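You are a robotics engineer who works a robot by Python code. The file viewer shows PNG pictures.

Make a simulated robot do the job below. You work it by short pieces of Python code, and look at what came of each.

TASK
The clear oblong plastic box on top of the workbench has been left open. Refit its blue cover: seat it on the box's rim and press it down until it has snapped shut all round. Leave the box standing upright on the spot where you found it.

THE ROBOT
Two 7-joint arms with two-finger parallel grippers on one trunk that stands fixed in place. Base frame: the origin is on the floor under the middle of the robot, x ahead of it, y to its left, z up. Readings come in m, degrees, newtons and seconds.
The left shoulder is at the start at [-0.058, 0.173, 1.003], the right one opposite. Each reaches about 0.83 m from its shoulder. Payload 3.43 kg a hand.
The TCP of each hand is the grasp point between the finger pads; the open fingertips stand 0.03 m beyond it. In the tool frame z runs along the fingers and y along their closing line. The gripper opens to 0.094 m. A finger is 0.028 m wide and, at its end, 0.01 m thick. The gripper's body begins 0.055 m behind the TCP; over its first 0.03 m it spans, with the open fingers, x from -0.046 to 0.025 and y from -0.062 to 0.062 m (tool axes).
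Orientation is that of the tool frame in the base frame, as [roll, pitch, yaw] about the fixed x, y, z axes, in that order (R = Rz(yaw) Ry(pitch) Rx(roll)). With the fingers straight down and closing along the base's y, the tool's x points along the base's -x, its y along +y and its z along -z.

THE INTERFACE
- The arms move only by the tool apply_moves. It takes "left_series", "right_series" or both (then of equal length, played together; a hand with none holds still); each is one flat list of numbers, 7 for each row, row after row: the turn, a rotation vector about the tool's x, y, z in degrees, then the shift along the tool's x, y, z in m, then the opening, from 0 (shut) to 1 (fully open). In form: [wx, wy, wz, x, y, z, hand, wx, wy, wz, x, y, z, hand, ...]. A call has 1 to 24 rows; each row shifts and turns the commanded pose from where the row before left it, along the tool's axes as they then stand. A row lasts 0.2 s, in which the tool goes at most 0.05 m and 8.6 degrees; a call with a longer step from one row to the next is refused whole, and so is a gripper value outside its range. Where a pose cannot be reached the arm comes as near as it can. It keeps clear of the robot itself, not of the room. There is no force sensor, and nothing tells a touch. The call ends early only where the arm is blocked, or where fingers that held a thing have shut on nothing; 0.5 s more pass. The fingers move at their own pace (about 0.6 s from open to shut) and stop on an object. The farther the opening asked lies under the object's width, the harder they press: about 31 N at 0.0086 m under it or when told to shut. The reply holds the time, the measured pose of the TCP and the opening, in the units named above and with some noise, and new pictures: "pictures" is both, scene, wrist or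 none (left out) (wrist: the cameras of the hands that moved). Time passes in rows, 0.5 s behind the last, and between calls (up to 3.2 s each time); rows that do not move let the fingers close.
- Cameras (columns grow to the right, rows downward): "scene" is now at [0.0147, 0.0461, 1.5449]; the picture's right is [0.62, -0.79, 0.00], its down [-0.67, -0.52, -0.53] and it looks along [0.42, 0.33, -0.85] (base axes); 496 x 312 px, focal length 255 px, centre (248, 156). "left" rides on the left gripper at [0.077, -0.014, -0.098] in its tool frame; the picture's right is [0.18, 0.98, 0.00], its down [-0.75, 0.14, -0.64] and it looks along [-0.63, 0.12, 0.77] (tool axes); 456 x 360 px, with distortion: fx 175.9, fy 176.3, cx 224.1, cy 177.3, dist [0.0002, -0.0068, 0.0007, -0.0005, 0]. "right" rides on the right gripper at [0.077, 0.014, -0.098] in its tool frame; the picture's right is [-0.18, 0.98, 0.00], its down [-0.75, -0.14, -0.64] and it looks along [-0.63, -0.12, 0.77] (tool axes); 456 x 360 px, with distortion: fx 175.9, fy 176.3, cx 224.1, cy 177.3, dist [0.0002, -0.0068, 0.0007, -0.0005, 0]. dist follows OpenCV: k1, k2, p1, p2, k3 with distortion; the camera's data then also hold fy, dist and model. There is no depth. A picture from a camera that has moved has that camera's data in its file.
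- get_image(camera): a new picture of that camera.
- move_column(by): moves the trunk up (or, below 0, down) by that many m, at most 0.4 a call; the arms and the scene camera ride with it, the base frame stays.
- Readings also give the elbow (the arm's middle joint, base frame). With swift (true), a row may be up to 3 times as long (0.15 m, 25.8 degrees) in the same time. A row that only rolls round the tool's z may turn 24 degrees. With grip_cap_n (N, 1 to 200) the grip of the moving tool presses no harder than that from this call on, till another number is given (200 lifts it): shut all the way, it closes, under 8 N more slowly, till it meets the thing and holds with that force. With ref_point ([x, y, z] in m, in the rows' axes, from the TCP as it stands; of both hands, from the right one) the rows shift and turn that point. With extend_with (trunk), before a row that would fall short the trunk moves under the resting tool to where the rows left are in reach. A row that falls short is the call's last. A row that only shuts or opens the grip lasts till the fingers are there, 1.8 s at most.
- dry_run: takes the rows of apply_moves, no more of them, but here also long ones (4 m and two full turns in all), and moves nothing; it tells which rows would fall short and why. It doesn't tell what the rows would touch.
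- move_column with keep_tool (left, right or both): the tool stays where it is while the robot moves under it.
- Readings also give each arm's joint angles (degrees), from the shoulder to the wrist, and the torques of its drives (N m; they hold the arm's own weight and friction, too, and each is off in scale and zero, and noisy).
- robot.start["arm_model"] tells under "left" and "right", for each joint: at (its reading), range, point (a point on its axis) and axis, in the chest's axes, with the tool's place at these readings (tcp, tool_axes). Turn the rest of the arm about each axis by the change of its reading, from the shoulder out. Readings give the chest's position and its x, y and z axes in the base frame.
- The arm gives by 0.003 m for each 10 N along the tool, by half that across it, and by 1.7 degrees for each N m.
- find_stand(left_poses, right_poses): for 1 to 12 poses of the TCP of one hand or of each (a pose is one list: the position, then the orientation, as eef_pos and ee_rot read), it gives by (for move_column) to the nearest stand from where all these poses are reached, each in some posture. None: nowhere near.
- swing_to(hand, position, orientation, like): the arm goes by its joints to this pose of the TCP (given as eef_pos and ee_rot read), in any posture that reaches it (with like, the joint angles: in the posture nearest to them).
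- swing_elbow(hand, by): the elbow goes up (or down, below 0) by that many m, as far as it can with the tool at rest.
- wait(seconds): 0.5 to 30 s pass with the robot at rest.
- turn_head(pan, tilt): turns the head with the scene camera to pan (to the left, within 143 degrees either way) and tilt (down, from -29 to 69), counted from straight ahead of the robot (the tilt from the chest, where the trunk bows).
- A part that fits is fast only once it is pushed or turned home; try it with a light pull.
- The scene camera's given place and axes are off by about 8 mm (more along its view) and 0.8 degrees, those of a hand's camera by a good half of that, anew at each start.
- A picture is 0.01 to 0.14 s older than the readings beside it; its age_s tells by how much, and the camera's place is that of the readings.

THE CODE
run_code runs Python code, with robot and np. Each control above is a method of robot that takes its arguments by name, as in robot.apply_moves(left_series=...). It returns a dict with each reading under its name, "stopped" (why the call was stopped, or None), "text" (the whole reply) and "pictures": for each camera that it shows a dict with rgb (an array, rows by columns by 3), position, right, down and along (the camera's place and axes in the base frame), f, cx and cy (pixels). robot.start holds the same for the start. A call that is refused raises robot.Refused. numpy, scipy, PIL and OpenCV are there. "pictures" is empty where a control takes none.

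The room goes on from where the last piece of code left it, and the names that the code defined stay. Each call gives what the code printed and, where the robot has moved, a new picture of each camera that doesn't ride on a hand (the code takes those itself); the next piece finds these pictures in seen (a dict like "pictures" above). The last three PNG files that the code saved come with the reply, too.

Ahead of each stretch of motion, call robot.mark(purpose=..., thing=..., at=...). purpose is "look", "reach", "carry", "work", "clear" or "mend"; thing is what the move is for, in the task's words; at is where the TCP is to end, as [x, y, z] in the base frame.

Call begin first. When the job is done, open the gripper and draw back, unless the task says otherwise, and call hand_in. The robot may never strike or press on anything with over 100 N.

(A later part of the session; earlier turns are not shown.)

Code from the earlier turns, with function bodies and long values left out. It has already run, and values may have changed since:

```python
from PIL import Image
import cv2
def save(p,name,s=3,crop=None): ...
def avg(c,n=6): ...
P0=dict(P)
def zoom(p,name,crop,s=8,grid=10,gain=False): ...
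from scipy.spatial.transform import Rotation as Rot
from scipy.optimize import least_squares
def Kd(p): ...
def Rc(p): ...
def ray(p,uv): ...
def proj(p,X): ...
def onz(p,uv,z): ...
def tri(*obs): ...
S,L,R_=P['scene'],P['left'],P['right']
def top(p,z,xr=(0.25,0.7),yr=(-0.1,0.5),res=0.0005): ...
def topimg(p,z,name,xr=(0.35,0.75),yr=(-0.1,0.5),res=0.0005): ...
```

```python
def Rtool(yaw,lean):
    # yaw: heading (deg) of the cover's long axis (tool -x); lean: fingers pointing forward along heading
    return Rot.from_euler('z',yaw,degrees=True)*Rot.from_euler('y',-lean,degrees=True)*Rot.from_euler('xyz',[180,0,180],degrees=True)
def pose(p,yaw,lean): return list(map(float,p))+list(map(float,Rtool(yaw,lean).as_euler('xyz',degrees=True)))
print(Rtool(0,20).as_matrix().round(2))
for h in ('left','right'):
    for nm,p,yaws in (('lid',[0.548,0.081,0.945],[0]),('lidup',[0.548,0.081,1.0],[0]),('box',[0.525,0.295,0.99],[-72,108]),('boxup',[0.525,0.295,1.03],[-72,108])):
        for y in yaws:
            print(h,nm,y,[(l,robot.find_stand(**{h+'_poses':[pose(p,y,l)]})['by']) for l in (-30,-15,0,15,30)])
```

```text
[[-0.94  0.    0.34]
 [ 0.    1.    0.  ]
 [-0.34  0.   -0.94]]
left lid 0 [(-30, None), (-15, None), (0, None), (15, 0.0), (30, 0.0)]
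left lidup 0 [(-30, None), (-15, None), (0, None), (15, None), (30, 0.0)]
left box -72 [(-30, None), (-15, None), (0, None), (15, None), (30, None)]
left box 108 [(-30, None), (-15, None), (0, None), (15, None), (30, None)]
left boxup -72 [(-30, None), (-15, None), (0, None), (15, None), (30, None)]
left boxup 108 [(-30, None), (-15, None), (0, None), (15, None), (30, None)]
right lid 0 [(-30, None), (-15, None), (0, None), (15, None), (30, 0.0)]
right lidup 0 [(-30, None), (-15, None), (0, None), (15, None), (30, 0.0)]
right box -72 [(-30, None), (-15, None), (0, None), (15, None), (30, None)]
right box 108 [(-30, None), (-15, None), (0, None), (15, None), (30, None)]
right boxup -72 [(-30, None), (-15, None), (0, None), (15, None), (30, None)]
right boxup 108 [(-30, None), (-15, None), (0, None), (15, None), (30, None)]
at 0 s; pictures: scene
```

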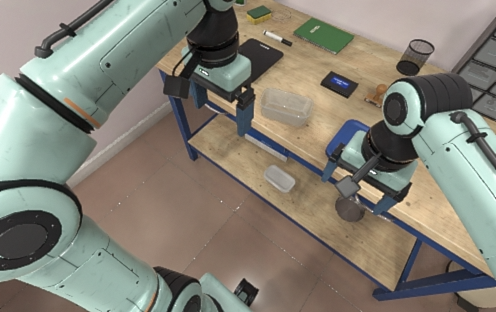

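```python
st=robot.start
def cur(h,s=None):
    s=s or st
    return np.array(s[h+'_eef_pos'],float),Rot.from_euler('xyz',s[h+'_ee_rot'],degrees=True)
def rowto(p0,R0,p1,R1,g):
    return list((R0.inv()*R1).as_rotvec(degrees=True))+list(R0.inv().apply(np.array(p1)-p0))+[g]
def dry(h,wps,g=1):
    p,R=cur(h); rows=[]
    for q,Q in wps:
        rows+=rowto(p,R,q,Q,g); p,R=np.array(q),Q
    return robot.dry_run(**{h+'_series':[float(x) for x in rows]})
print(dry('left',[([0.548,0.2,0.945],Rtool(0,0))])['text'])
print(dry('left',[([0.525,0.295,0.99],Rtool(-72,0))])['text'])
print(dry('left',[([0.525,0.295,0.99],Rtool(-72,30))])['text'])
print(dry('left',[([0.525,0.295,0.99],Rtool(108,0))])['text'])
for x in (0.47,0.48,0.49,0.5,0.51,0.52):
    print(x,dry('left',[([x,0.295,0.99],Rtool(-72,0))])['text'])
```

```text
every row is in reach
left hand would fall short: row 1 (row 1: the arm is stretched; short by 0.004 m and 1.0 degrees; the last pose is in reach with the trunk moved by 0.05 m; with extend_with the robot looks for a place from which the rows are in reach)
every row is in reach
every row is in reach
0.47 every row is in reach
0.48 every row is in reach
0.49 every row is in reach
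0.5 every row is in reach
0.51 every row is in reach
0.52 every row is in reach
at 0 s; pictures: scene
```

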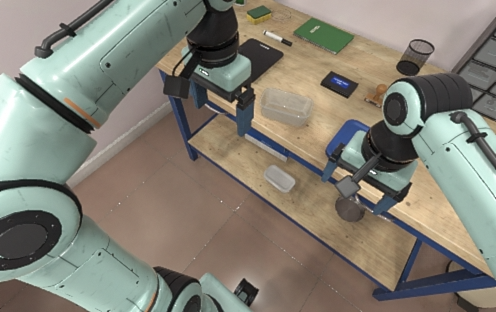

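```python
AM=robot.start['arm_model']
def fk(h,q,chest_p,chest_ax):
    m=AM[h]; pts=np.array(m['point']); ax=np.array(m['axis']); 
    R=np.eye(3); t=np.zeros(3); J=[]
    for i in range(7):
        a=R@ax[i]; a/=np.linalg.norm(a); p=R@pts[i]+t; J.append((p,a))
        Ri=Rot.from_rotvec(a*np.radians(q[i]-m['at'][i])).as_matrix()
        R=Ri@R; t=Ri@(t-p)+p
    C=np.array(chest_ax).T; cp=np.array(chest_p)
    tcp=C@(R@np.array(m['tcp'])+t)+cp; T=C@R@np.array(m['tool_axes']).T
    return tcp,T,[(C@p+cp,C@a) for p,a in J]
tcp,T,J=fk('left',st['left_joint angles'],st['chest position'],st['chest axes']);print(tcp,T.round(3))
for e in (2,5,10,15,20,30,40,50):
    q=list(st['left_joint angles']);q[3]=e
    _,_,J=fk('left',q,st['chest position'],st['chest axes']);print(e,np.linalg.norm(J[5][0]-J[1][0]))
# blobs
def blob(p,uv,r=3):
    g=np.asarray(p['rgb'],float).mean(2); uv=np.array(uv,float)
    x0,y0=np.round(uv).astype(int)
    ys,xs=np.mgrid[y0-r-1:y0+r+2,x0-r-1:x0+r+2]; v=g[ys,xs]
    def f(t): return (t[0]+t[5]*(xs-x0)+t[6]*(ys-y0)-t[1]*np.exp(-((xs-t[2])**2+(ys-t[3])**2)/(2*t[4]**2))-v).ravel()
    s=least_squares(f,[np.median(v),20,uv[0],uv[1],1.,0,0]).x
    return s[2:4].round(2),round(s[1],1),round(s[4],2)
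cands={'s1':{'scene':(209.7,148.8),'right':(378.5,82.7)},'s2':{'scene':(238.5,153.4),'right':(342,105)},'s3':{'scene':(237.4,139.2),'right':(352.5,116.3),'left':(266.6,145.6)},
's4':{'scene':(256.2,151.6),'right':(325,120.8),'left':(245.5,142.3)},'s5':{'scene':(260,185.2),'right':(299.7,96.3),'left':(223.5,108)},'s6':{'scene':(346.5,236.3),'right':(207.5,122),'left':(142.7,107)},
's7':{'scene':(361.5,241.8),'left':(130.7,107.7)},
'k1':{'scene':(297.9,137.5),'left':(183.9,169)},'k2':{'scene':(306.7,124.9),'left':(184.5,184.3)},'k3':{'left':(252.6,175.2),'right':(429.6,144.3)},
'k4':{'left':(222.8,168.7),'right':(384.7,147.3),'scene':(265.4,124.9)},'k5':{'left':(201.3,172),'right':(352.5,160.8)},'k6':{'scene':(407.5,203.3),'right':(180.5,185.3),'left':(52.5,150.5)}}
for k,v in cands.items():
    print(k,{c:blob(P0[c],uv) for c,uv in v.items()}, tri(*[(P0[c],uv) for c,uv in v.items()]))
```

```text
[0.23412975 0.27883022 1.20035092] [[-1.  0. -0.]
 [ 0.  1. -0.]
 [ 0. -0. -1.]]
2 0.6211092335879786
5 0.6224724590127817
10 0.6237976370177242
15 0.6239372343321459
20 0.6228909840397413
30 0.6172512094197103
40 0.6069214445191535
50 0.5919807082588937
s1 {'scene': (array([209.89, 148.71]), np.float64(36.1), np.float64(0.78)), 'right': (array([378.62,  82.72]), np.float64(49.0), np.float64(0.85))} (array([0.579 , 0.8013, 0.1835]), [array([-0.1,  0.2]), array([0.1, 0.2])])
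s2 {'scene': (array([238.54, 153.46]), np.float64(63.0), np.float64(0.56)), 'right': (array([342.06, 105.18]), np.float64(45.9), np.float64(0.84))} (array([0.6627, 0.6305, 0.1913]), [array([-0. ,  0.1]), array([0. , 0.1])])
s3 {'scene': (array([237.36, 139.42]), np.float64(32.7), np.float64(0.61)), 'right': (array([352.32, 116.46]), np.float64(35.6), np.float64(0.83)), 'left': (array([266.86, 145.96]), np.float64(12.1), np.float64(0.93))} (array([0.6902, 0.6513, 0.2804]), [array([0.8, 1.6]), array([ 1. , -1.2]), array([0.5, 1.8])])
s4 {'scene': (array([256.21, 151.68]), np.float64(46.7), np.float64(0.66)), 'right': (array([325.05, 121.03]), np.float64(46.5), np.float64(0.8)), 'left': (array([245.88, 142.73]), np.float64(13.3), np.float64(0.82))} (array([0.6835, 0.5035, 0.2932]), [array([0.8, 1.4]), array([ 0.9, -1.1]), array([0.3, 1.5])])
s5 {'scene': (array([260.11, 185.3 ]), np.float64(49.2), np.float64(0.65)), 'right': (array([299.79,  96.48]), np.float64(55.5), np.float64(0.73)), 'left': (array([204.61, 105.43]), np.float64(-3010.0), np.float64(-19.64))} (array([0.4681, 0.3171, 0.4283]), [array([1.9, 2.3]), array([ 2.8, -5.8]), array([-0.3,  5.2])])
s6 {'scene': (array([346.47, 236.28]), np.float64(43.4), np.float64(0.76)), 'right': (array([207.59, 122.32]), np.float64(42.0), np.float64(0.67)), 'left': (array([142.29, 107.11]), np.float64(15.6), np.float64(0.95))} (array([ 0.5748, -0.1273,  0.2824]), [array([ 0.1, -0.5]), array([-0.6, -1.4]), array([0.2, 1. ])])
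s7 {'scene': (array([361.53, 242.02]), np.float64(32.4), np.float64(0.67)), 'left': (array([130.35, 108.22]), np.float64(11.1), np.float64(0.65))} (array([ 0.5891, -0.1961,  0.2827]), [array([-0.5,  0.5]), array([-0.1,  0.6])])
k1 {'scene': (array([297.97, 137.56]), np.float64(55.1), np.float64(0.81)), 'left': (array([184.03, 169.2 ]), np.float64(27.7), np.float64(1.11))} (array([0.4668, 0.21  , 0.9168]), [array([-0.6,  1.3]), array([0. , 1.6])])
k2 {'scene': (array([306.72, 124.95]), np.float64(53.6), np.float64(0.97)), 'left': (array([185.54, 184.85]), np.float64(27.2), np.float64(1.65))} (array([0.526 , 0.2142, 0.9152]), [array([-0.5,  1.6]), array([0.2, 1.7])])
k3 {'left': (array([252.67, 175.37]), np.float64(25.1), np.float64(0.97)), 'right': (array([429.77, 144.41]), np.float64(75.6), np.float64(1.01))} (array([0.4614, 0.4045, 0.9046]), [array([-0.2,  1.1]), array([-0.1, -1.7])])
k4 {'left': (array([220.63, 171.03]), np.float64(21.7), np.float64(2.79)), 'right': (array([384.95, 147.41]), np.float64(43.3), np.float64(1.17)), 'scene': (array([265.43, 124.67]), np.float64(37.3), np.float64(0.66))} (array([0.4534, 0.3175, 0.9072]), [array([0.6, 1.7]), array([ 1. , -0.7]), array([0.5, 1.5])])
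k5 {'left': (array([201.55, 172.64]), np.float64(12.6), np.float64(1.15)), 'right': (array([351.91, 161.57]), np.float64(20.1), np.float64(1.26))} (array([0.4708, 0.2571, 0.9111]), [array([-0.2,  0.9]), array([-0.1, -1.3])])
k6 {'scene': (array([407.56, 203.48]), np.float64(82.1), np.float64(1.51)), 'right': (array([ -0.51, 156.82]), np.float64(130890.3), np.float64(-115.13)), 'left': (array([ 55.34, 154.35]), np.float64(93.7), np.float64(2.7))} (array([ 0.4711, -0.1235,  0.9108]), [array([-2. , -0.9]), array([-3.3, -0.4]), array([1.1, 1.3])])
at 0 s; pictures: none, as the robot has not moved
```

```python
def overlay(p,name,crop,s,polys,grid=10,gain=False):
    a=zoom(p,name,crop,s,grid,gain)
    for X,col in polys:
        uv=(proj(p,X)-np.array(crop[:2])+.5)*s-.5
        if len(uv)==1: cv2.circle(a,tuple(uv[0].round().astype(int)),3,col,1)
        else: cv2.polylines(a,[(uv*16).round().astype(np.int32)],False,col,1,cv2.LINE_AA,4)
    Image.fromarray(a).save(name); return a
def fingers(h,s=None,o=0.0469):
    p,R=cur(h,s); out=[]
    for sg in (1,-1):
        out.append((p+R.apply([[.014,sg*o,-.03],[.014,sg*o,.03],[-.014,sg*o,.03],[-.014,sg*o,-.03]]),(255,0,0)))
        out.append((p+R.apply([[.014,sg*o,.03],[.014,sg*(o+.01),.03],[-.014,sg*(o+.01),.03],[-.014,sg*o,.03]]),(255,255,0)))
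    out.append((p+R.apply([[.025,-.062,-.055],[.025,.062,-.055]]),(0,255,0)))
    return out
overlay(L,'a.png',(0,100,380,300),4,fingers('left')+fingers('right'),grid=20)
overlay(R_,'b.png',(70,100,420,300),4,fingers('right'),grid=20)
overlay(S,'c.png',(170,60,420,230),6,fingers('left')+fingers('right'),grid=20);
```

```text
at 0 s; pictures: a.png, b.png, c.png
```

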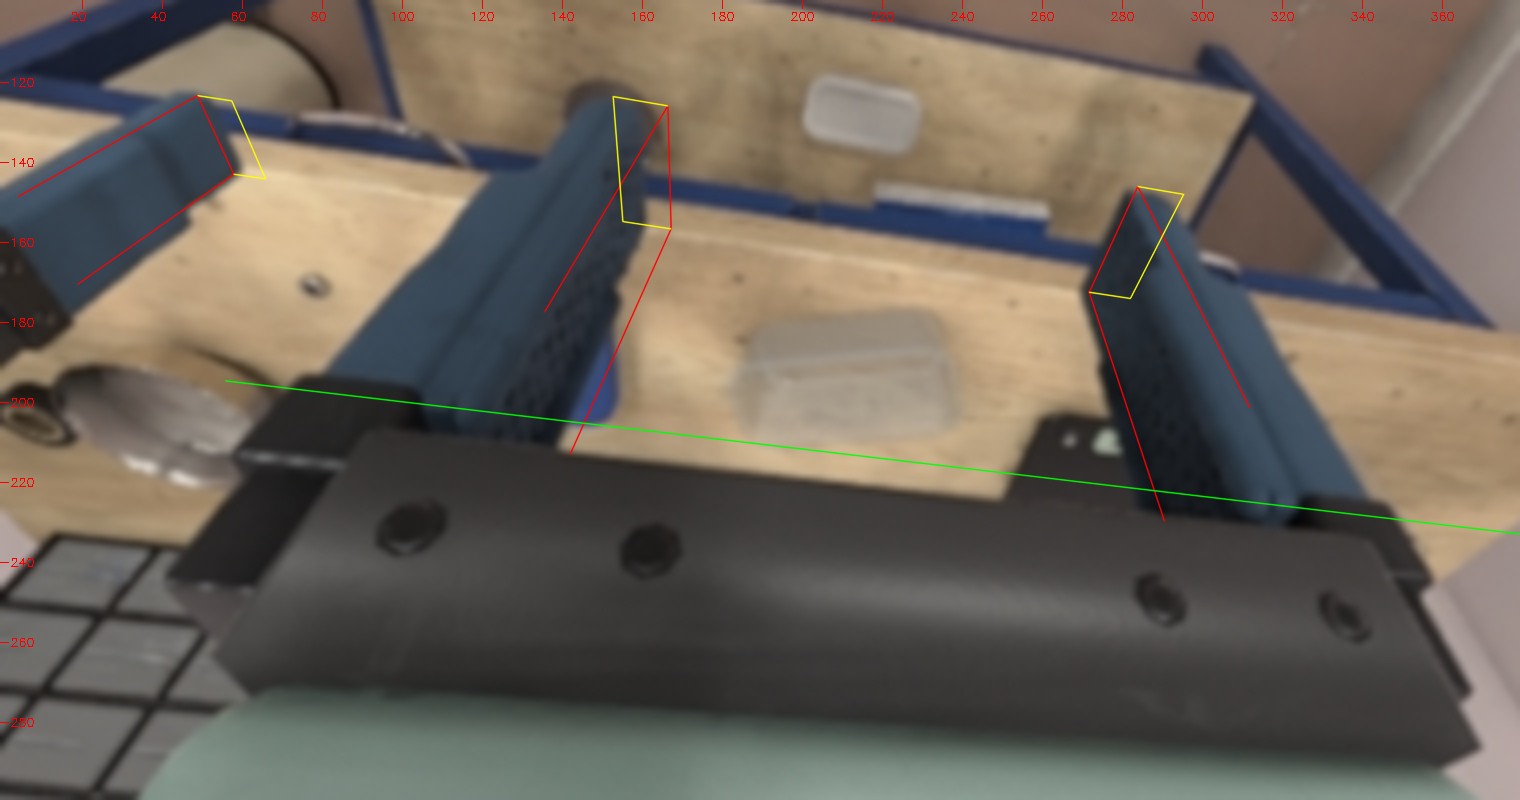

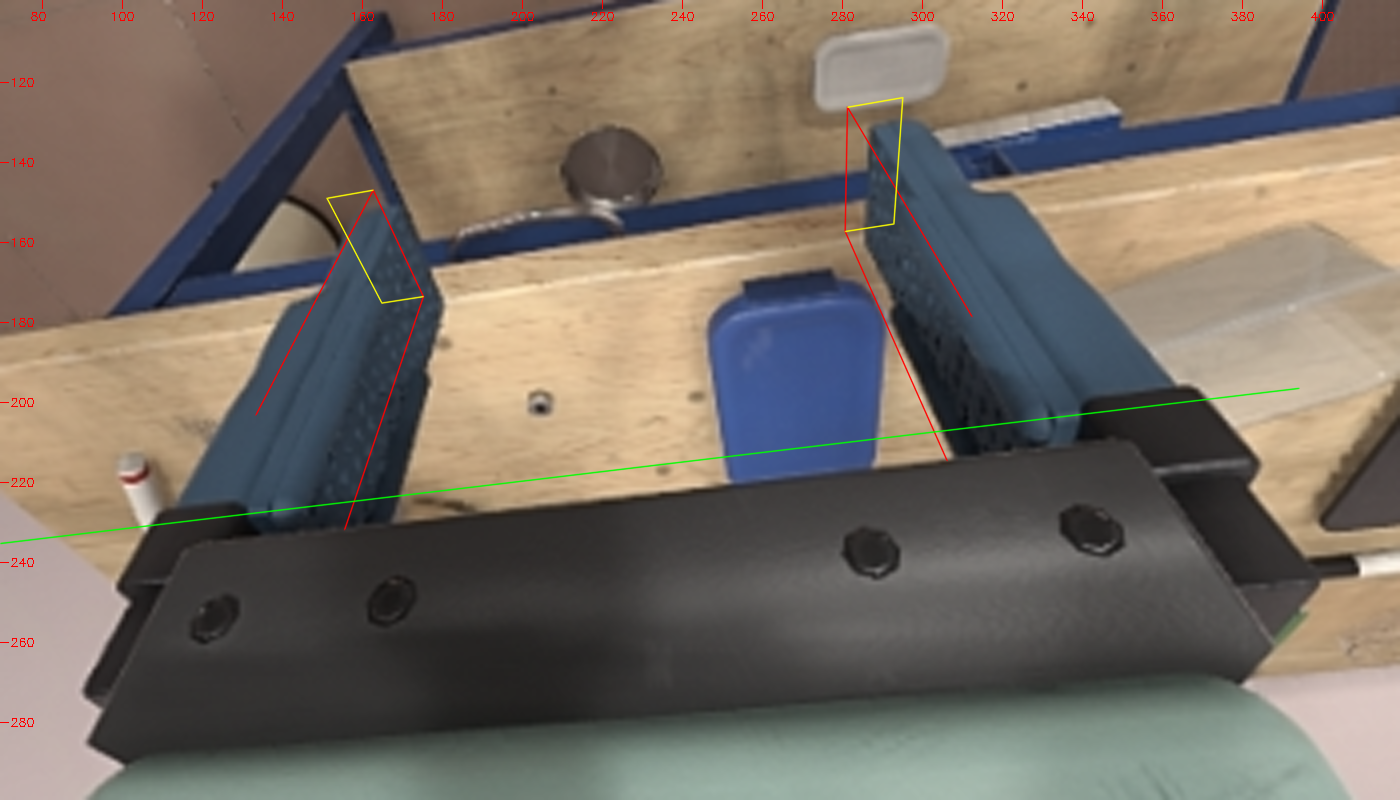

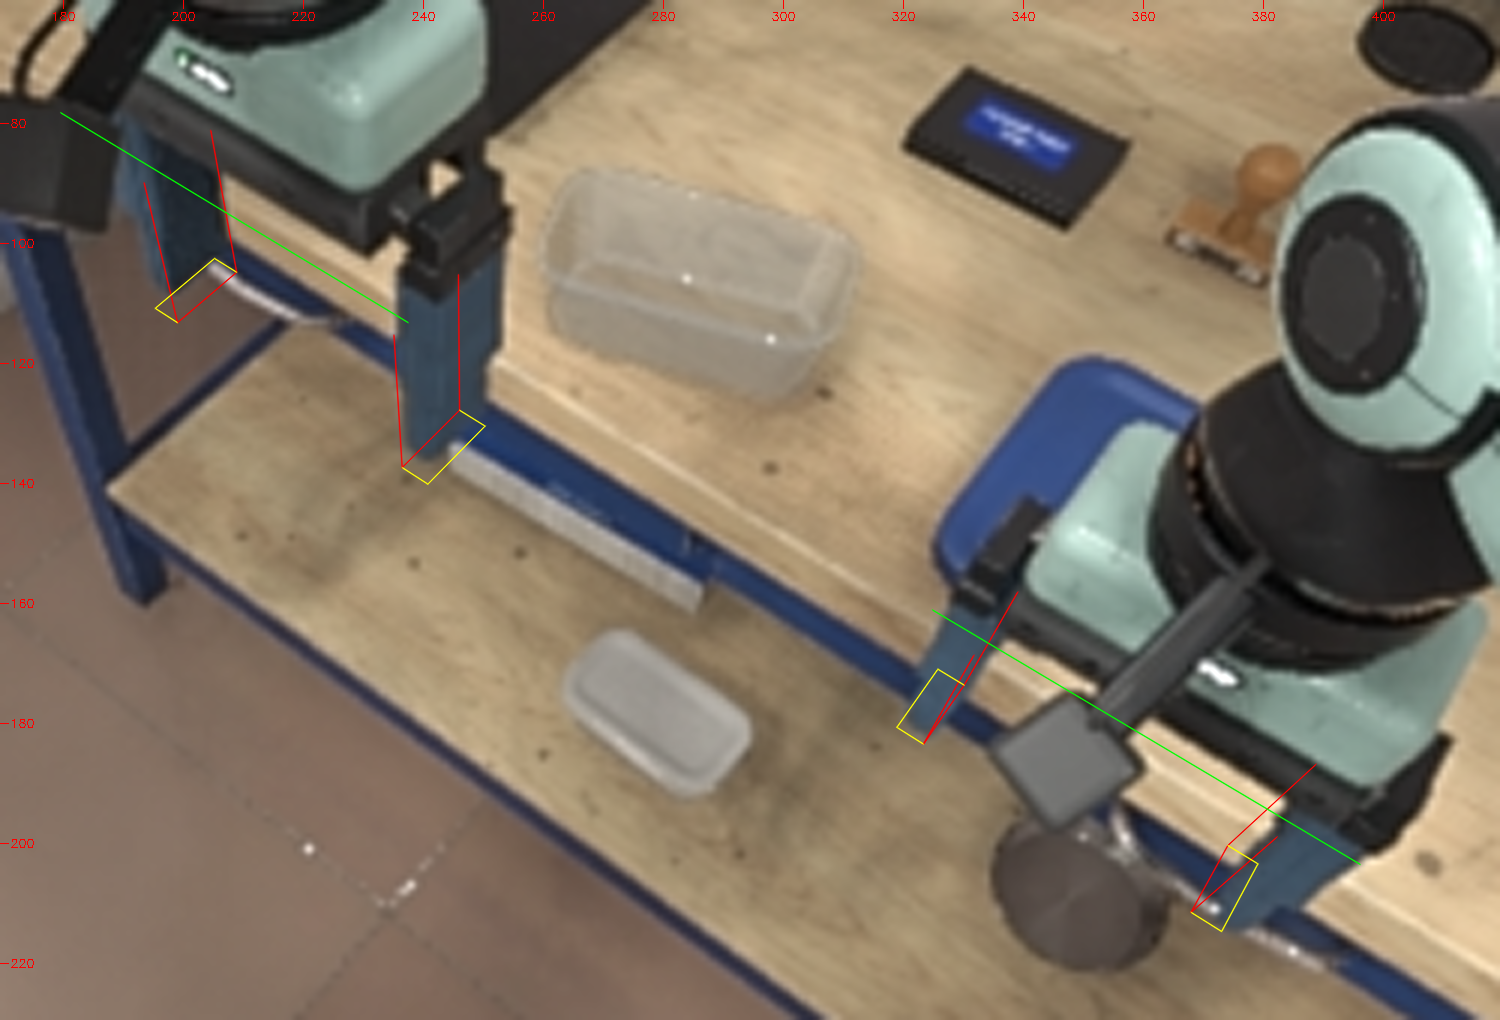

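```python
IM={'S0':dict(P0['scene'],cam='scene'),'L0':dict(P0['left'],cam='left'),'R0':dict(P0['right'],cam='right')}
# nominal hand cameras in tool frame
def nominal(h):
    sg=1 if h=='left' else -1
    p,R=cur(h); c=P0[h]
    return dict(c,cam=h,position=R.inv().apply(c['position']-p),right=R.inv().apply(c['right']),down=R.inv().apply(c['down']),along=R.inv().apply(c['along']))
rs=[robot.get_image(camera='left') for _ in range(3)]
print(rs[0].keys())
for r in rs: print(r['pictures']['left']['position'],r['pictures']['left']['along'],r.get('left_eef_pos'))
for h in ('left','right'):
    n=nominal(h);print({k:n[k].round(4) for k in ('position','right','down','along')})
```

```text
dict_keys(['stopped', 'text', 'taken', 'pictures'])
[0.1556 0.2648 1.2975] [ 0.6325  0.1163 -0.7658] None
[0.1556 0.2648 1.2975] [ 0.6325  0.1163 -0.7658] None
[0.1556 0.2648 1.2975] [ 0.6325  0.1163 -0.7658] None
{'position': array([ 0.0769, -0.0142, -0.0961]), 'right': array([0.1826, 0.9832, 0.0019]), 'down': array([-0.7516,  0.1408, -0.6444]), 'along': array([-0.6338,  0.1163,  0.7647])}
{'position': array([ 0.076 ,  0.0152, -0.0946]), 'right': array([-1.872e-01,  9.823e-01, -5.000e-04]), 'down': array([-0.7531, -0.1438, -0.6421]), 'along': array([-0.6308, -0.1199,  0.7667])}
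at 0 s; pictures: none, as the robot has not moved
```

```python
print(rs[0]['text'],rs[0]['taken'])
NOM={h:nominal(h) for h in ('left','right')}
for h,sg in (('left',1),('right',-1)):
    NOM[h].update(position=np.array([0.077,-0.0143*sg,-0.098]),right=np.array([0.184*sg,0.9829,0]),down=np.array([-0.7527,0.141*sg,-0.643]),along=np.array([-0.632,0.1183*sg,0.7658]))
def corr(p,d):
    R=Rc(p); Rn=R@Rot.from_rotvec(d[3:6]).as_matrix()
    return dict(p,position=p['position']+R@d[:3],right=Rn[:,0],down=Rn[:,1],along=Rn[:,2])
OBS={'s1':('shelf',{'S0':(209.89,148.71),'R0':(378.62,82.72)}),'s2':('shelf',{'S0':(238.54,153.46),'R0':(342.06,105.18)}),
's3':('shelf',{'S0':(237.36,139.42),'R0':(352.32,116.46),'L0':(266.86,145.96)}),'s4':('shelf',{'S0':(256.21,151.68),'R0':(325.05,121.03),'L0':(245.88,142.73)}),
's5':('shelf',{'S0':(260.11,185.3),'R0':(299.79,96.48)}),'s6':('shelf',{'S0':(346.47,236.28),'R0':(207.59,122.32),'L0':(142.29,107.11)}),'s7':('shelf',{'S0':(361.53,242.02),'L0':(130.35,108.22)}),
'k1':('bench',{'S0':(297.97,137.56),'L0':(184.03,169.2)}),'k2':('bench',{'S0':(306.72,124.95),'L0':(184.9,184.6)}),'k3':('bench',{'L0':(252.67,175.37),'R0':(429.77,144.41)}),
'k4':('bench',{'L0':(222.8,168.9),'R0':(384.95,147.41),'S0':(265.43,124.67)}),'k6':('bench',{'S0':(407.56,203.48),'R0':(180.3,185.3)}),
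'c1':('shelf',{'R0':(156,115.8),'L0':(87.6,80.8),'S0':(393.3,291.5)}),'c2':('shelf',{'R0':(413.5,67),'L0':(313,124.3),'S0':(186.8,141.3)}),
'f1':('floor',{'R0':(301.8,55.7),'L0':(243.8,82.5),'S0':(234.2,211)}),'f3':('floor',{'R0':(199.7,78),'L0':(150,62.5),'S0':(319.2,277.7)})}
GRIP={'left':{'t1-':(159.5,125.5),'t2-':(160.7,155),'t1+':(281.2,147),'t2+':(269.8,172),'a-':(102.2,231.5),'b-':(162,237),'b+':(289.5,249.5),'a+':(335.7,253.5)},
'right':{'t1-':(167.5,151),'t2-':(180.5,175.2),'t1+':(287,131.2),'t2+':(285.7,159.5),'a-':(123,253.7),'b-':(167.2,249.7),'b+':(287.2,237.5),'a+':(342.5,232)}}
def fproj(p,X):
    X=np.atleast_2d(X); Y=(X-p['position'])@np.array([p['right'],p['down'],p['along']]).T
    x=Y[:,0]/Y[:,2];y=Y[:,1]/Y[:,2]
    if 'dist' in p:
        k1,k2,p1,p2,_=p['dist'];r2=x*x+y*y;k=1+k1*r2+k2*r2*r2
        x,y=x*k+2*p1*x*y+p2*(r2+2*x*x),y*k+p1*(r2+2*y*y)+2*p2*x*y
    return np.stack([p['f']*x+p['cx'],p.get('fy',p['f'])*y+p['cy']],1)
CAMS=['scene','left','right']
def BA(extra=None,e0=(),verbose=True):
    names=list(OBS); ims=list(IM)
    z0={'bench':.912,'shelf':.25,'floor':0}
    pts=[]
    for n in names:
        pl,o=OBS[n]; k=list(o)[0]
        pts+=list(onz(IM[k],o[k],z0[pl])) if pl in z0 else list(tri(*[(IM[k],o[k]) for k in o])[0])
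    x0=np.r_[np.zeros(18),np.zeros(6*len(ims)),.912,.25,[.0135,-.0135,.029,.02,-.063,.045,.024],e0,pts]
    def unpack(x):
        d={c:x[6*i:6*i+6] for i,c in enumerate(CAMS)}; i=18
        e=x[i:i+6*len(ims)].reshape(-1,6); i+=6*len(ims)
        z={'bench':x[i],'shelf':x[i+1],'floor':0}; g=x[i+2:i+9]; i+=9
        ex=x[i:i+len(e0)]; X=x[i+len(e0):].reshape(-1,3)
        C={k:corr(IM[k],d[IM[k]['cam']]+e[j]) for j,k in enumerate(ims)}
        return d,e,z,g,ex,X,C
    idx={k:[j for j,n in enumerate(names) if k in OBS[n][1]] for k in ims}
    uv={k:np.array([OBS[names[j]][1][k] for j in idx[k]]) for k in ims}
    sg={k:np.array([.8 if names[j][0] in 'cf' else .35 for j in idx[k]])[:,None] for k in ims}
    def res(x):
        d,e,z,g,ex,X,C=unpack(x); r=[]
        r+=[d['scene']/np.r_[.005,.005,.008,[np.radians(.6)]*3]]+[d[h]/np.r_[.003,.003,.004,[np.radians(.35)]*3] for h in ('left','right')]
        r.append((e/np.r_[[.0008]*3,[np.radians(.1)]*3]).ravel())
        for k in ims:
            if len(idx[k]): r.append(((fproj(C[k],X[idx[k]])-uv[k])/sg[k]).ravel())
        r.append(np.array([(X[j,2]-z[OBS[n][0]])/.0002 for j,n in enumerate(names) if OBS[n][0] in z]))
        r.append((g[:3]-[.0135,-.0135,.029])/.001)
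        for h in GRIP:
            c=corr(NOM[h],d[h])
            for k,o in GRIP[h].items():
                s=1 if k[-1]=='+' else -1
                Q={'t1':[g[0],s*.0469,g[2]],'t2':[g[1],s*.0469,g[2]],'a':[g[3],s*g[5],g[4]],'b':[g[3],s*g[6],g[4]]}[k[:-1]]
                r.append((fproj(c,np.array(Q))[0]-o)/([.5,1.2] if k[0]=='t' else .5))
        if extra: r.append(extra(ex,C,z['bench']))
        return np.concatenate(r)
    s=least_squares(res,x0,loss='soft_l1',f_scale=2,x_scale=.01)
    d,e,z,g,ex,X,C=unpack(s.x)
    sd=np.sqrt(np.diag(np.linalg.pinv(s.jac.T@s.jac))); i=18+6*len(ims)
    if verbose:
        print('rms',np.sqrt(np.mean(s.fun**2)),'max',abs(s.fun).max(),z,'sd',sd[i].round(4),'g',g.round(4))
        for j,c in enumerate(CAMS): print(c,(d[c][:3]*1e3).round(1),np.degrees(d[c][3:]).round(2),'sd',(sd[6*j:6*j+3]*1e3).round(1),np.degrees(sd[6*j+3:6*j+6]).round(2))
        if len(e0): print('extra',ex.round(4),'\nsd',sd[i+9:i+9+len(e0)].round(4))
    return dict(d=d,z=z,ex=ex,X=dict(zip(names,X)),C=C,e=dict(zip(ims,e)),s=s)
B=BA()
C=B['C'];zb=B['z']['bench']
topimg(C['S0'],zb,'a.png');topimg(C['R0'],zb,'b.png');topimg(C['L0'],zb,'c.png')
```

```text
taken 
rms 0.46749440518548313 max 3.227683966760651 {'bench': np.float64(0.8964245424597501), 'shelf': np.float64(0.24028479483026047), 'floor': 0} sd 0.0028 g [ 0.0132 -0.0132  0.0283  0.0215 -0.0629  0.0394  0.0216]
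scene [ 2.7  2.4 18.4] [-0.2  -0.1  -0.58] sd [2.3 2.5 3.6] [0.22 0.2  0.2 ]
left [ 1.8 -0.9  5.4] [-0.28  0.49  0.02] sd [0.5 1.  1. ] [0.23 0.17 0.13]
right [-4.4 -1.9  1.1] [ 0.33  0.29 -0.01] sd [0.4 1.  1. ] [0.25 0.15 0.13]
at 0 s; pictures: a.png, b.png, c.png
```

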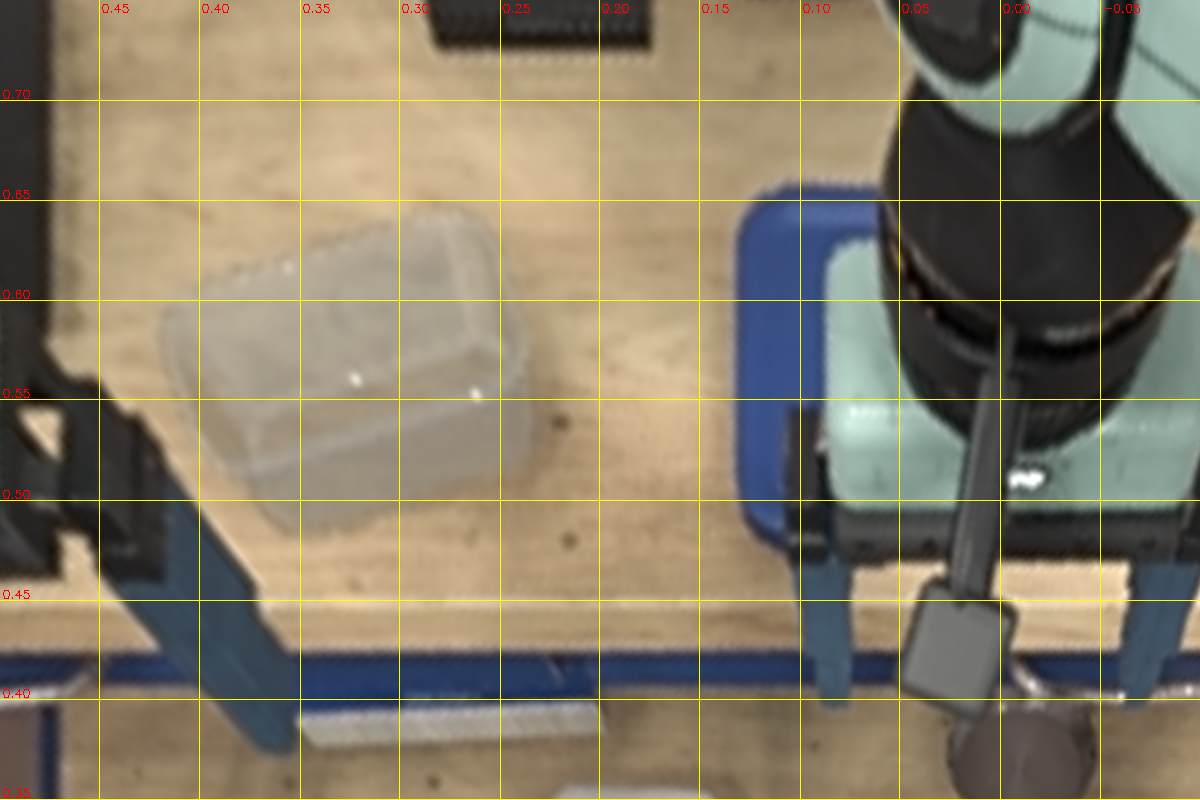

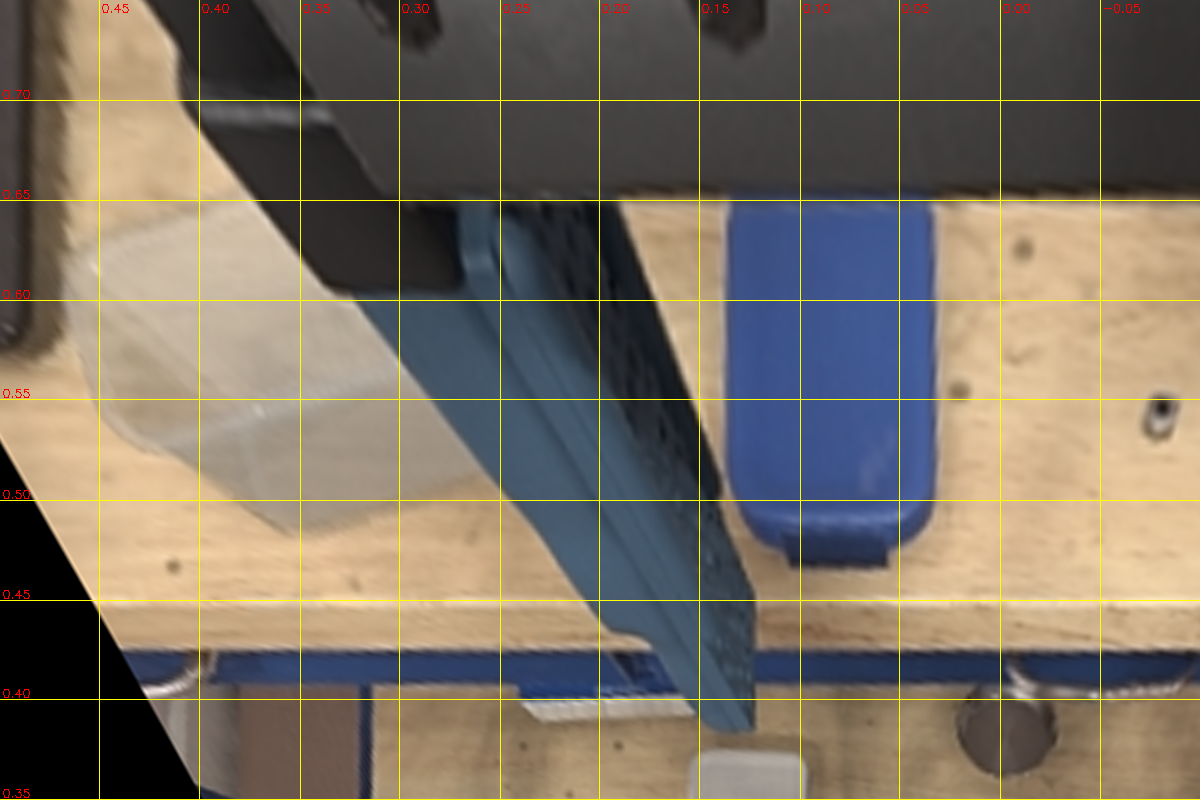

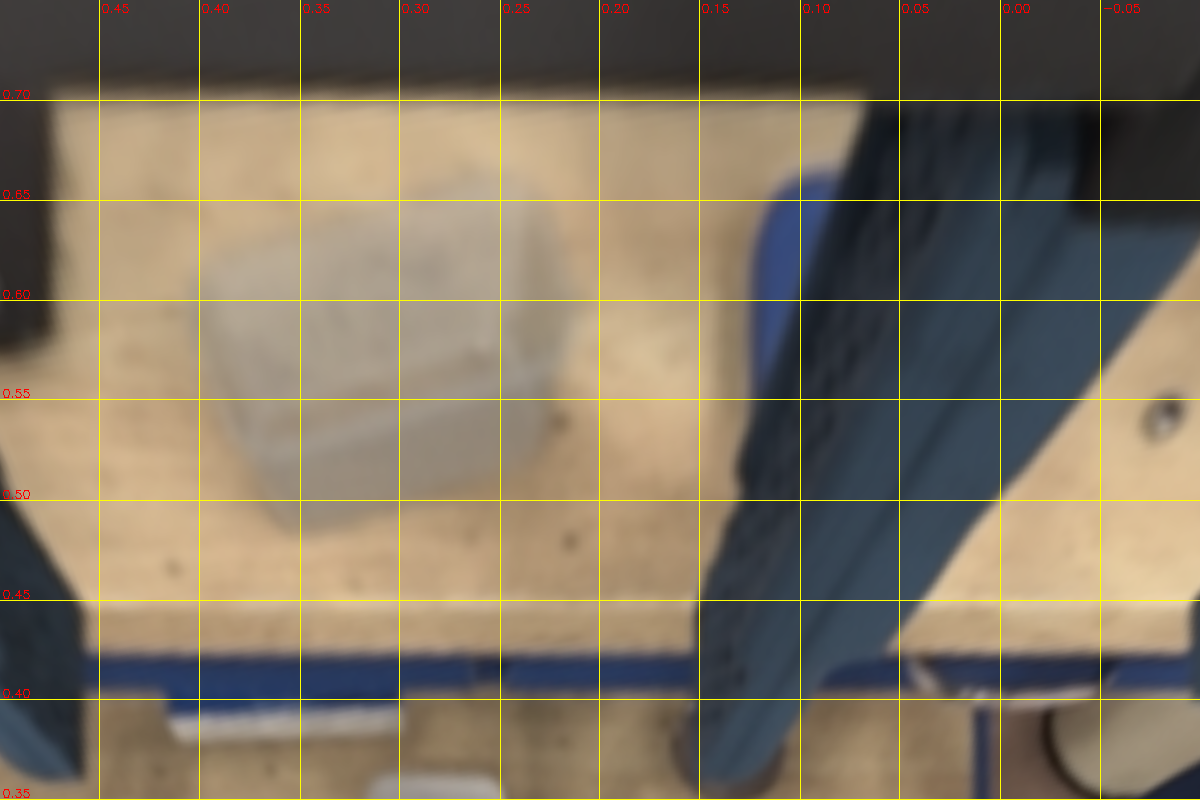

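```python
from scipy.spatial.transform import Slerp
CMD={'left':[np.array([0.2326,0.2788,1.2]),Rtool(0,0),1.0],'right':[np.array([0.2972,0.0192,1.1165]),Rtool(0,0),1.0]}
def plan(h,wps,vmax=0.035,wmax=7.0,n=None):
    # wps: (pos,Rot,grip); eased along the polyline
    W=[CMD[h]]+[[np.array(p,float),R,g] for p,R,g in wps]
    L_=[max(np.linalg.norm(b[0]-a[0])/vmax,np.degrees((a[1].inv()*b[1]).magnitude())/wmax,1e-3) for a,b in zip(W,W[1:])]
    T=np.r_[0,np.cumsum(L_)]
    if n is None: n=int(np.ceil(T[-1]+1.))
    w=np.ones(n); 
    if n>2: w[0]=w[-1]=.5
    ts=np.minimum(np.cumsum(w)/w.sum()*T[-1],T[-1])
    sl=Slerp(T,Rot.concatenate([x[1] for x in W]))
    return [(np.array([np.interp(t,T,[x[0][i] for x in W]) for i in range(3)]),sl(t),float(np.interp(t,T,[x[2] for x in W]))) for t in ts]
def rows_of(h,seq):
    p,R,_=CMD[h]; rows=[]
    for q,Q,g in seq:
        rows+=rowto(p,R,q,Q,g); p,R=q,Q
    return [float(x) for x in rows]
LOG=[]
def report(r,hs=('left','right')):
    print('t',r['time_s'],'stopped',r['stopped'],'chest',r['chest position'])
    for h in hs:
        p,R=cur(h,r)
        print(h,p,r[h+'_ee_rot'],'open',r[h+'_opening'],'err mm',((p-CMD[h][0])*1e3).round(1),'deg',(R*CMD[h][1].inv()).as_rotvec(degrees=True).round(1),'\n  q',r[h+'_joint angles'],'tau',r[h+'_joint torques'],'elbow',r[h+'_elbow'])
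def play(left=None,right=None,**kw):
    global st
    a={h:s for h,s in (('left',left),('right',right)) if s is not None}
    r=robot.apply_moves(**{h+'_series':rows_of(h,s) for h,s in a.items()},**kw)
    for h,s in a.items(): CMD[h]=list(s[-1])
    st=r; LOG.append(r); report(r,list(a))
    if r['stopped']: print(r['text'])
    return r
def test(left=None,right=None):
    a={h:s for h,s in (('left',left),('right',right)) if s is not None}
    return robot.dry_run(**{h+'_series':rows_of(h,s) for h,s in a.items()})['text']
seq=plan('right',[([0.50,0.081,0.99],Rtool(0,30),0.8)])
t=test(right=seq);print(len(seq),t)
if 'every' in t:
    robot.mark(purpose='reach',thing='blue cover',at=[0.50,0.081,0.99])
    r=play(right=seq,pictures='wrist')
    print(r['text'])
    IM['R1']=dict(avg('right'),cam='right');IM['S1']=dict(avg('scene'),cam='scene')
    p,R=cur('right');print(R.inv().apply(IM['R1']['position']-p),R.inv().apply(r['pictures']['right']['position']-p))
    zoom(IM['R1'],'a.png',(0,40,456,280),3,grid=20);zoom(IM['S1'],'b.png',(230,50,430,220),6)
```

```text
9 every row is in reach
t 2.4 stopped None chest [-0.0863, 0.0002, 1.0076]
right [0.4993 0.081  0.9906] [179.8, 30.0, 179.7] open 0.0758 err mm [-0.7  0.   0.6] deg [ 0.2 -0.  -0.2] 
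  q [-35.4, 42.7, 2.1, 70.6, -48.5, 53.8, 55.3] tau [-6.74, -16.08, 2.89, -6.31, -0.6, -0.43, 0.18] elbow [0.1727, -0.1121, 1.2192]
time_s: 2.4
left_eef_pos: [0.2323, 0.279, 1.2014]
left_ee_rot: [-180.0, -0.1, -180.0]
left_opening: 0.0938
left_joint angles: [17.5, -13.9, 21.2, 84.4, -15.6, 100.8, -2.0]
left_joint torques: [-1.26, -6.23, 2.23, -5.39, 0.02, -0.02, -0.09]
left_elbow: [-0.0536, 0.2599, 1.3167]
right_eef_pos: [0.4993, 0.081, 0.9906]
right_ee_rot: [179.8, 30.0, 179.7]
right_opening: 0.0758
right_joint angles: [-35.4, 42.7, 2.1, 70.6, -48.5, 53.8, 55.3]
right_joint torques: [-6.74, -16.08, 2.89, -6.31, -0.6, -0.43, 0.18]
right_elbow: [0.1727, -0.1121, 1.2192]
right joints allow a turn about the tool's z of: [170.0, -230.0]
trunk travel left (down, up): [-0.28, 0.055]
chest position: [-0.0863, 0.0002, 1.0076]
chest axes: [[0.9897, 0.0, -0.143], [0.0, 1.0, 0.0], [0.143, 0.0, 0.9897]]
head pan, tilt: [38.1, 57.8]
[ 0.07610158  0.01514033 -0.09769406] [ 0.07610158  0.01514033 -0.09769406]
at 2 s; pictures: scene, a.png, b.png
```

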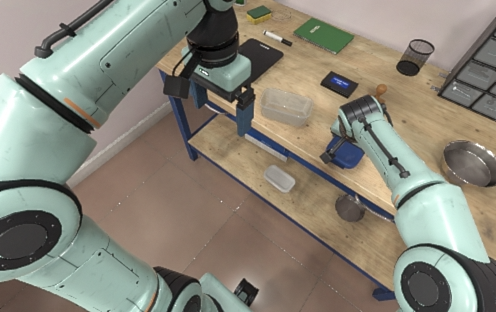

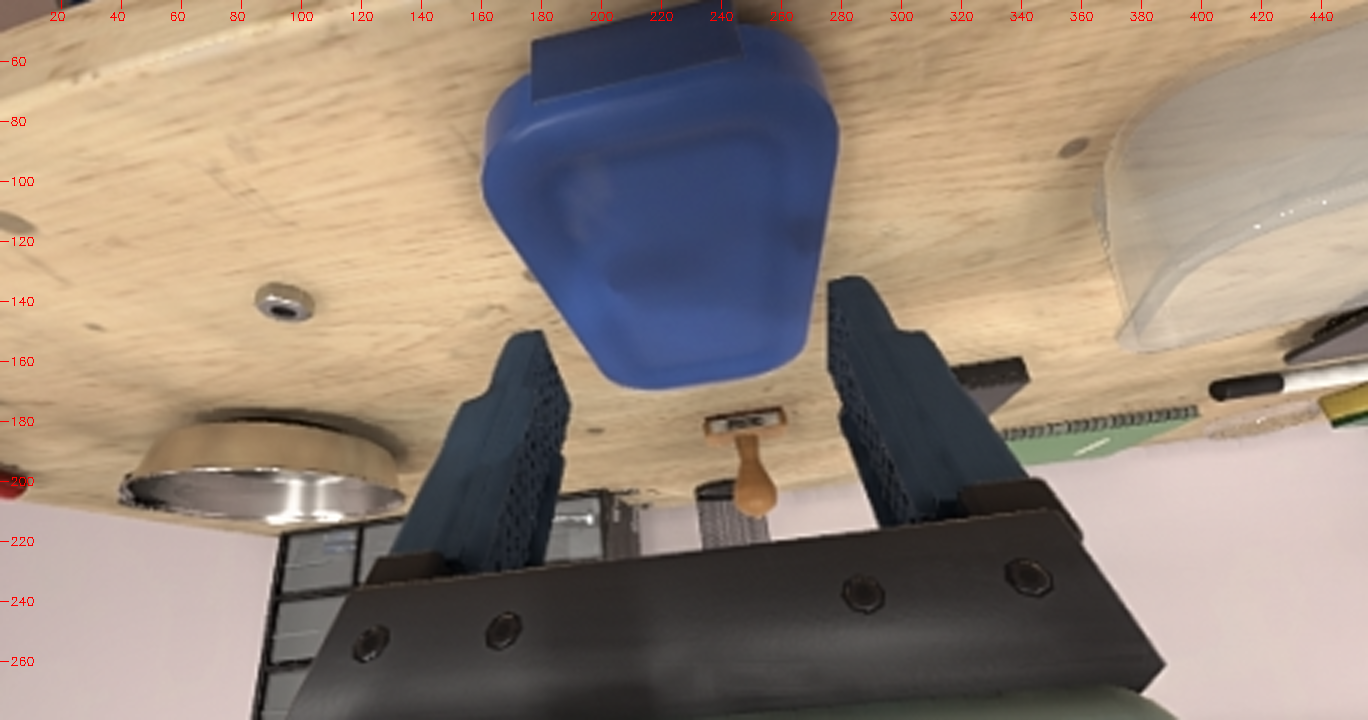

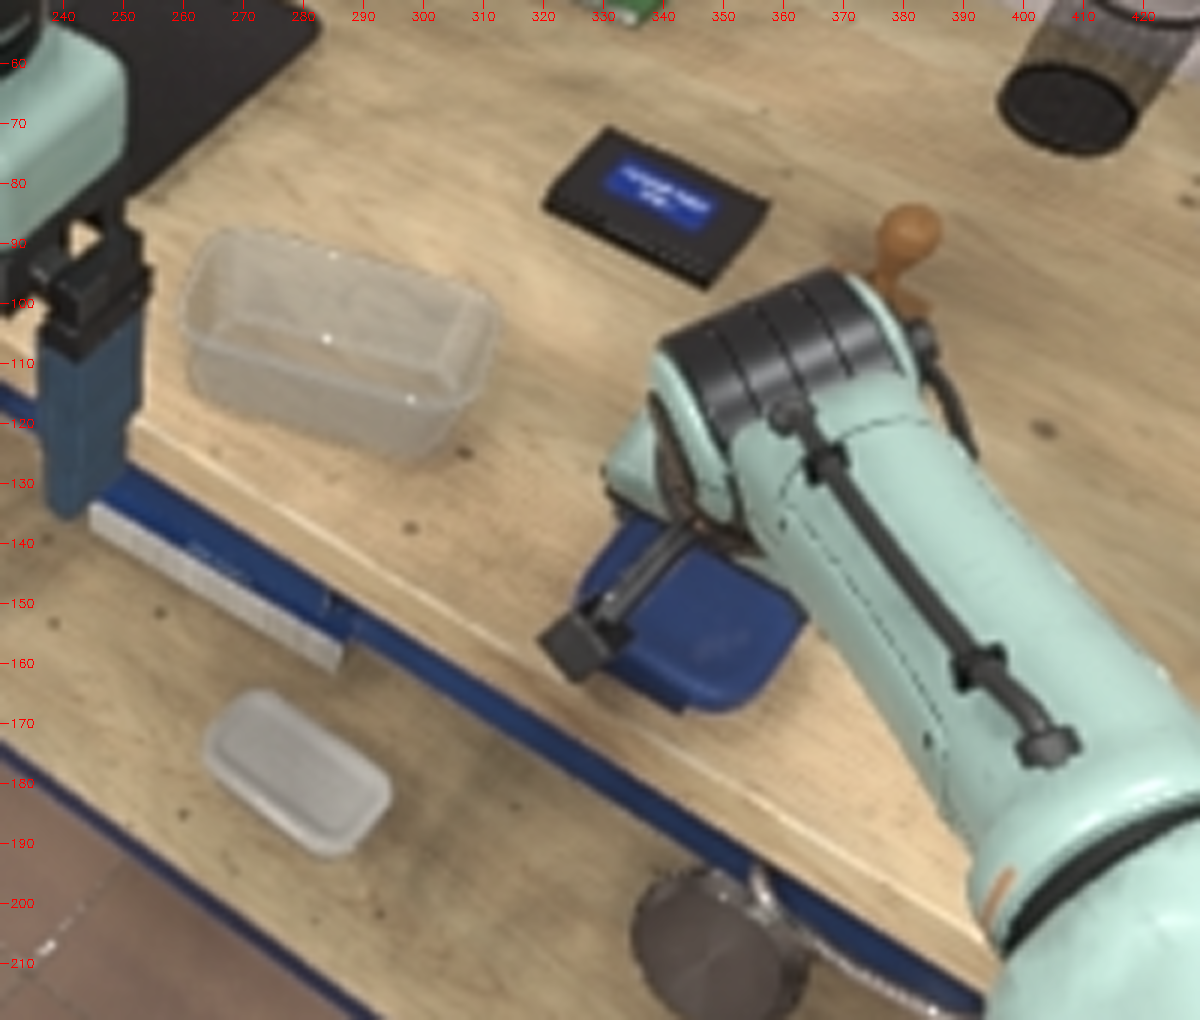

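```python
IM['L1']=dict(avg('left'),cam='left')
for k in IM: print(k,IM[k]['position'],IM[k]['along'])
print(blob(IM['L1'],(184,169.2)),blob(IM['L0'],(184,169.2)),blob(IM['S1'],(297.97,137.56)))
p,R=cur('left');print(R.inv().apply(IM['L1']['position']-p))
zoom(IM['R1'],'a.png',(150,20,290,180),7,gain=True)
zoom(IM['R1'],'b.png',(0,0,456,220),3,grid=20)
topimg(corr(IM['R1'],B['d']['right']),zb,'c.png',yr=(-.2,.4))
```

```text
S0 [0.0147 0.0461 1.5449] [ 0.4192  0.3286 -0.8463]
L0 [0.1556 0.2648 1.2975] [ 0.6325  0.1163 -0.7658]
R0 [0.2206 0.0343 1.2126] [ 0.631  -0.1188 -0.7667]
R1 [0.3846 0.0964 1.0372] [ 0.9287 -0.1205 -0.3507]
S1 [0.0147 0.0461 1.5449] [ 0.4192  0.3286 -0.8463]
L1 [0.1556 0.2648 1.2975] [ 0.6327  0.1163 -0.7657]
(array([183.98, 169.22]), np.float64(29.0), np.float64(1.08)) (array([184.03, 169.2 ]), np.float64(27.7), np.float64(1.11)) (array([297.96, 137.58]), np.float64(57.5), np.float64(0.81))
[ 0.07686761 -0.0142     -0.09596599]
at 2 s; pictures: a.png, b.png, c.png
```

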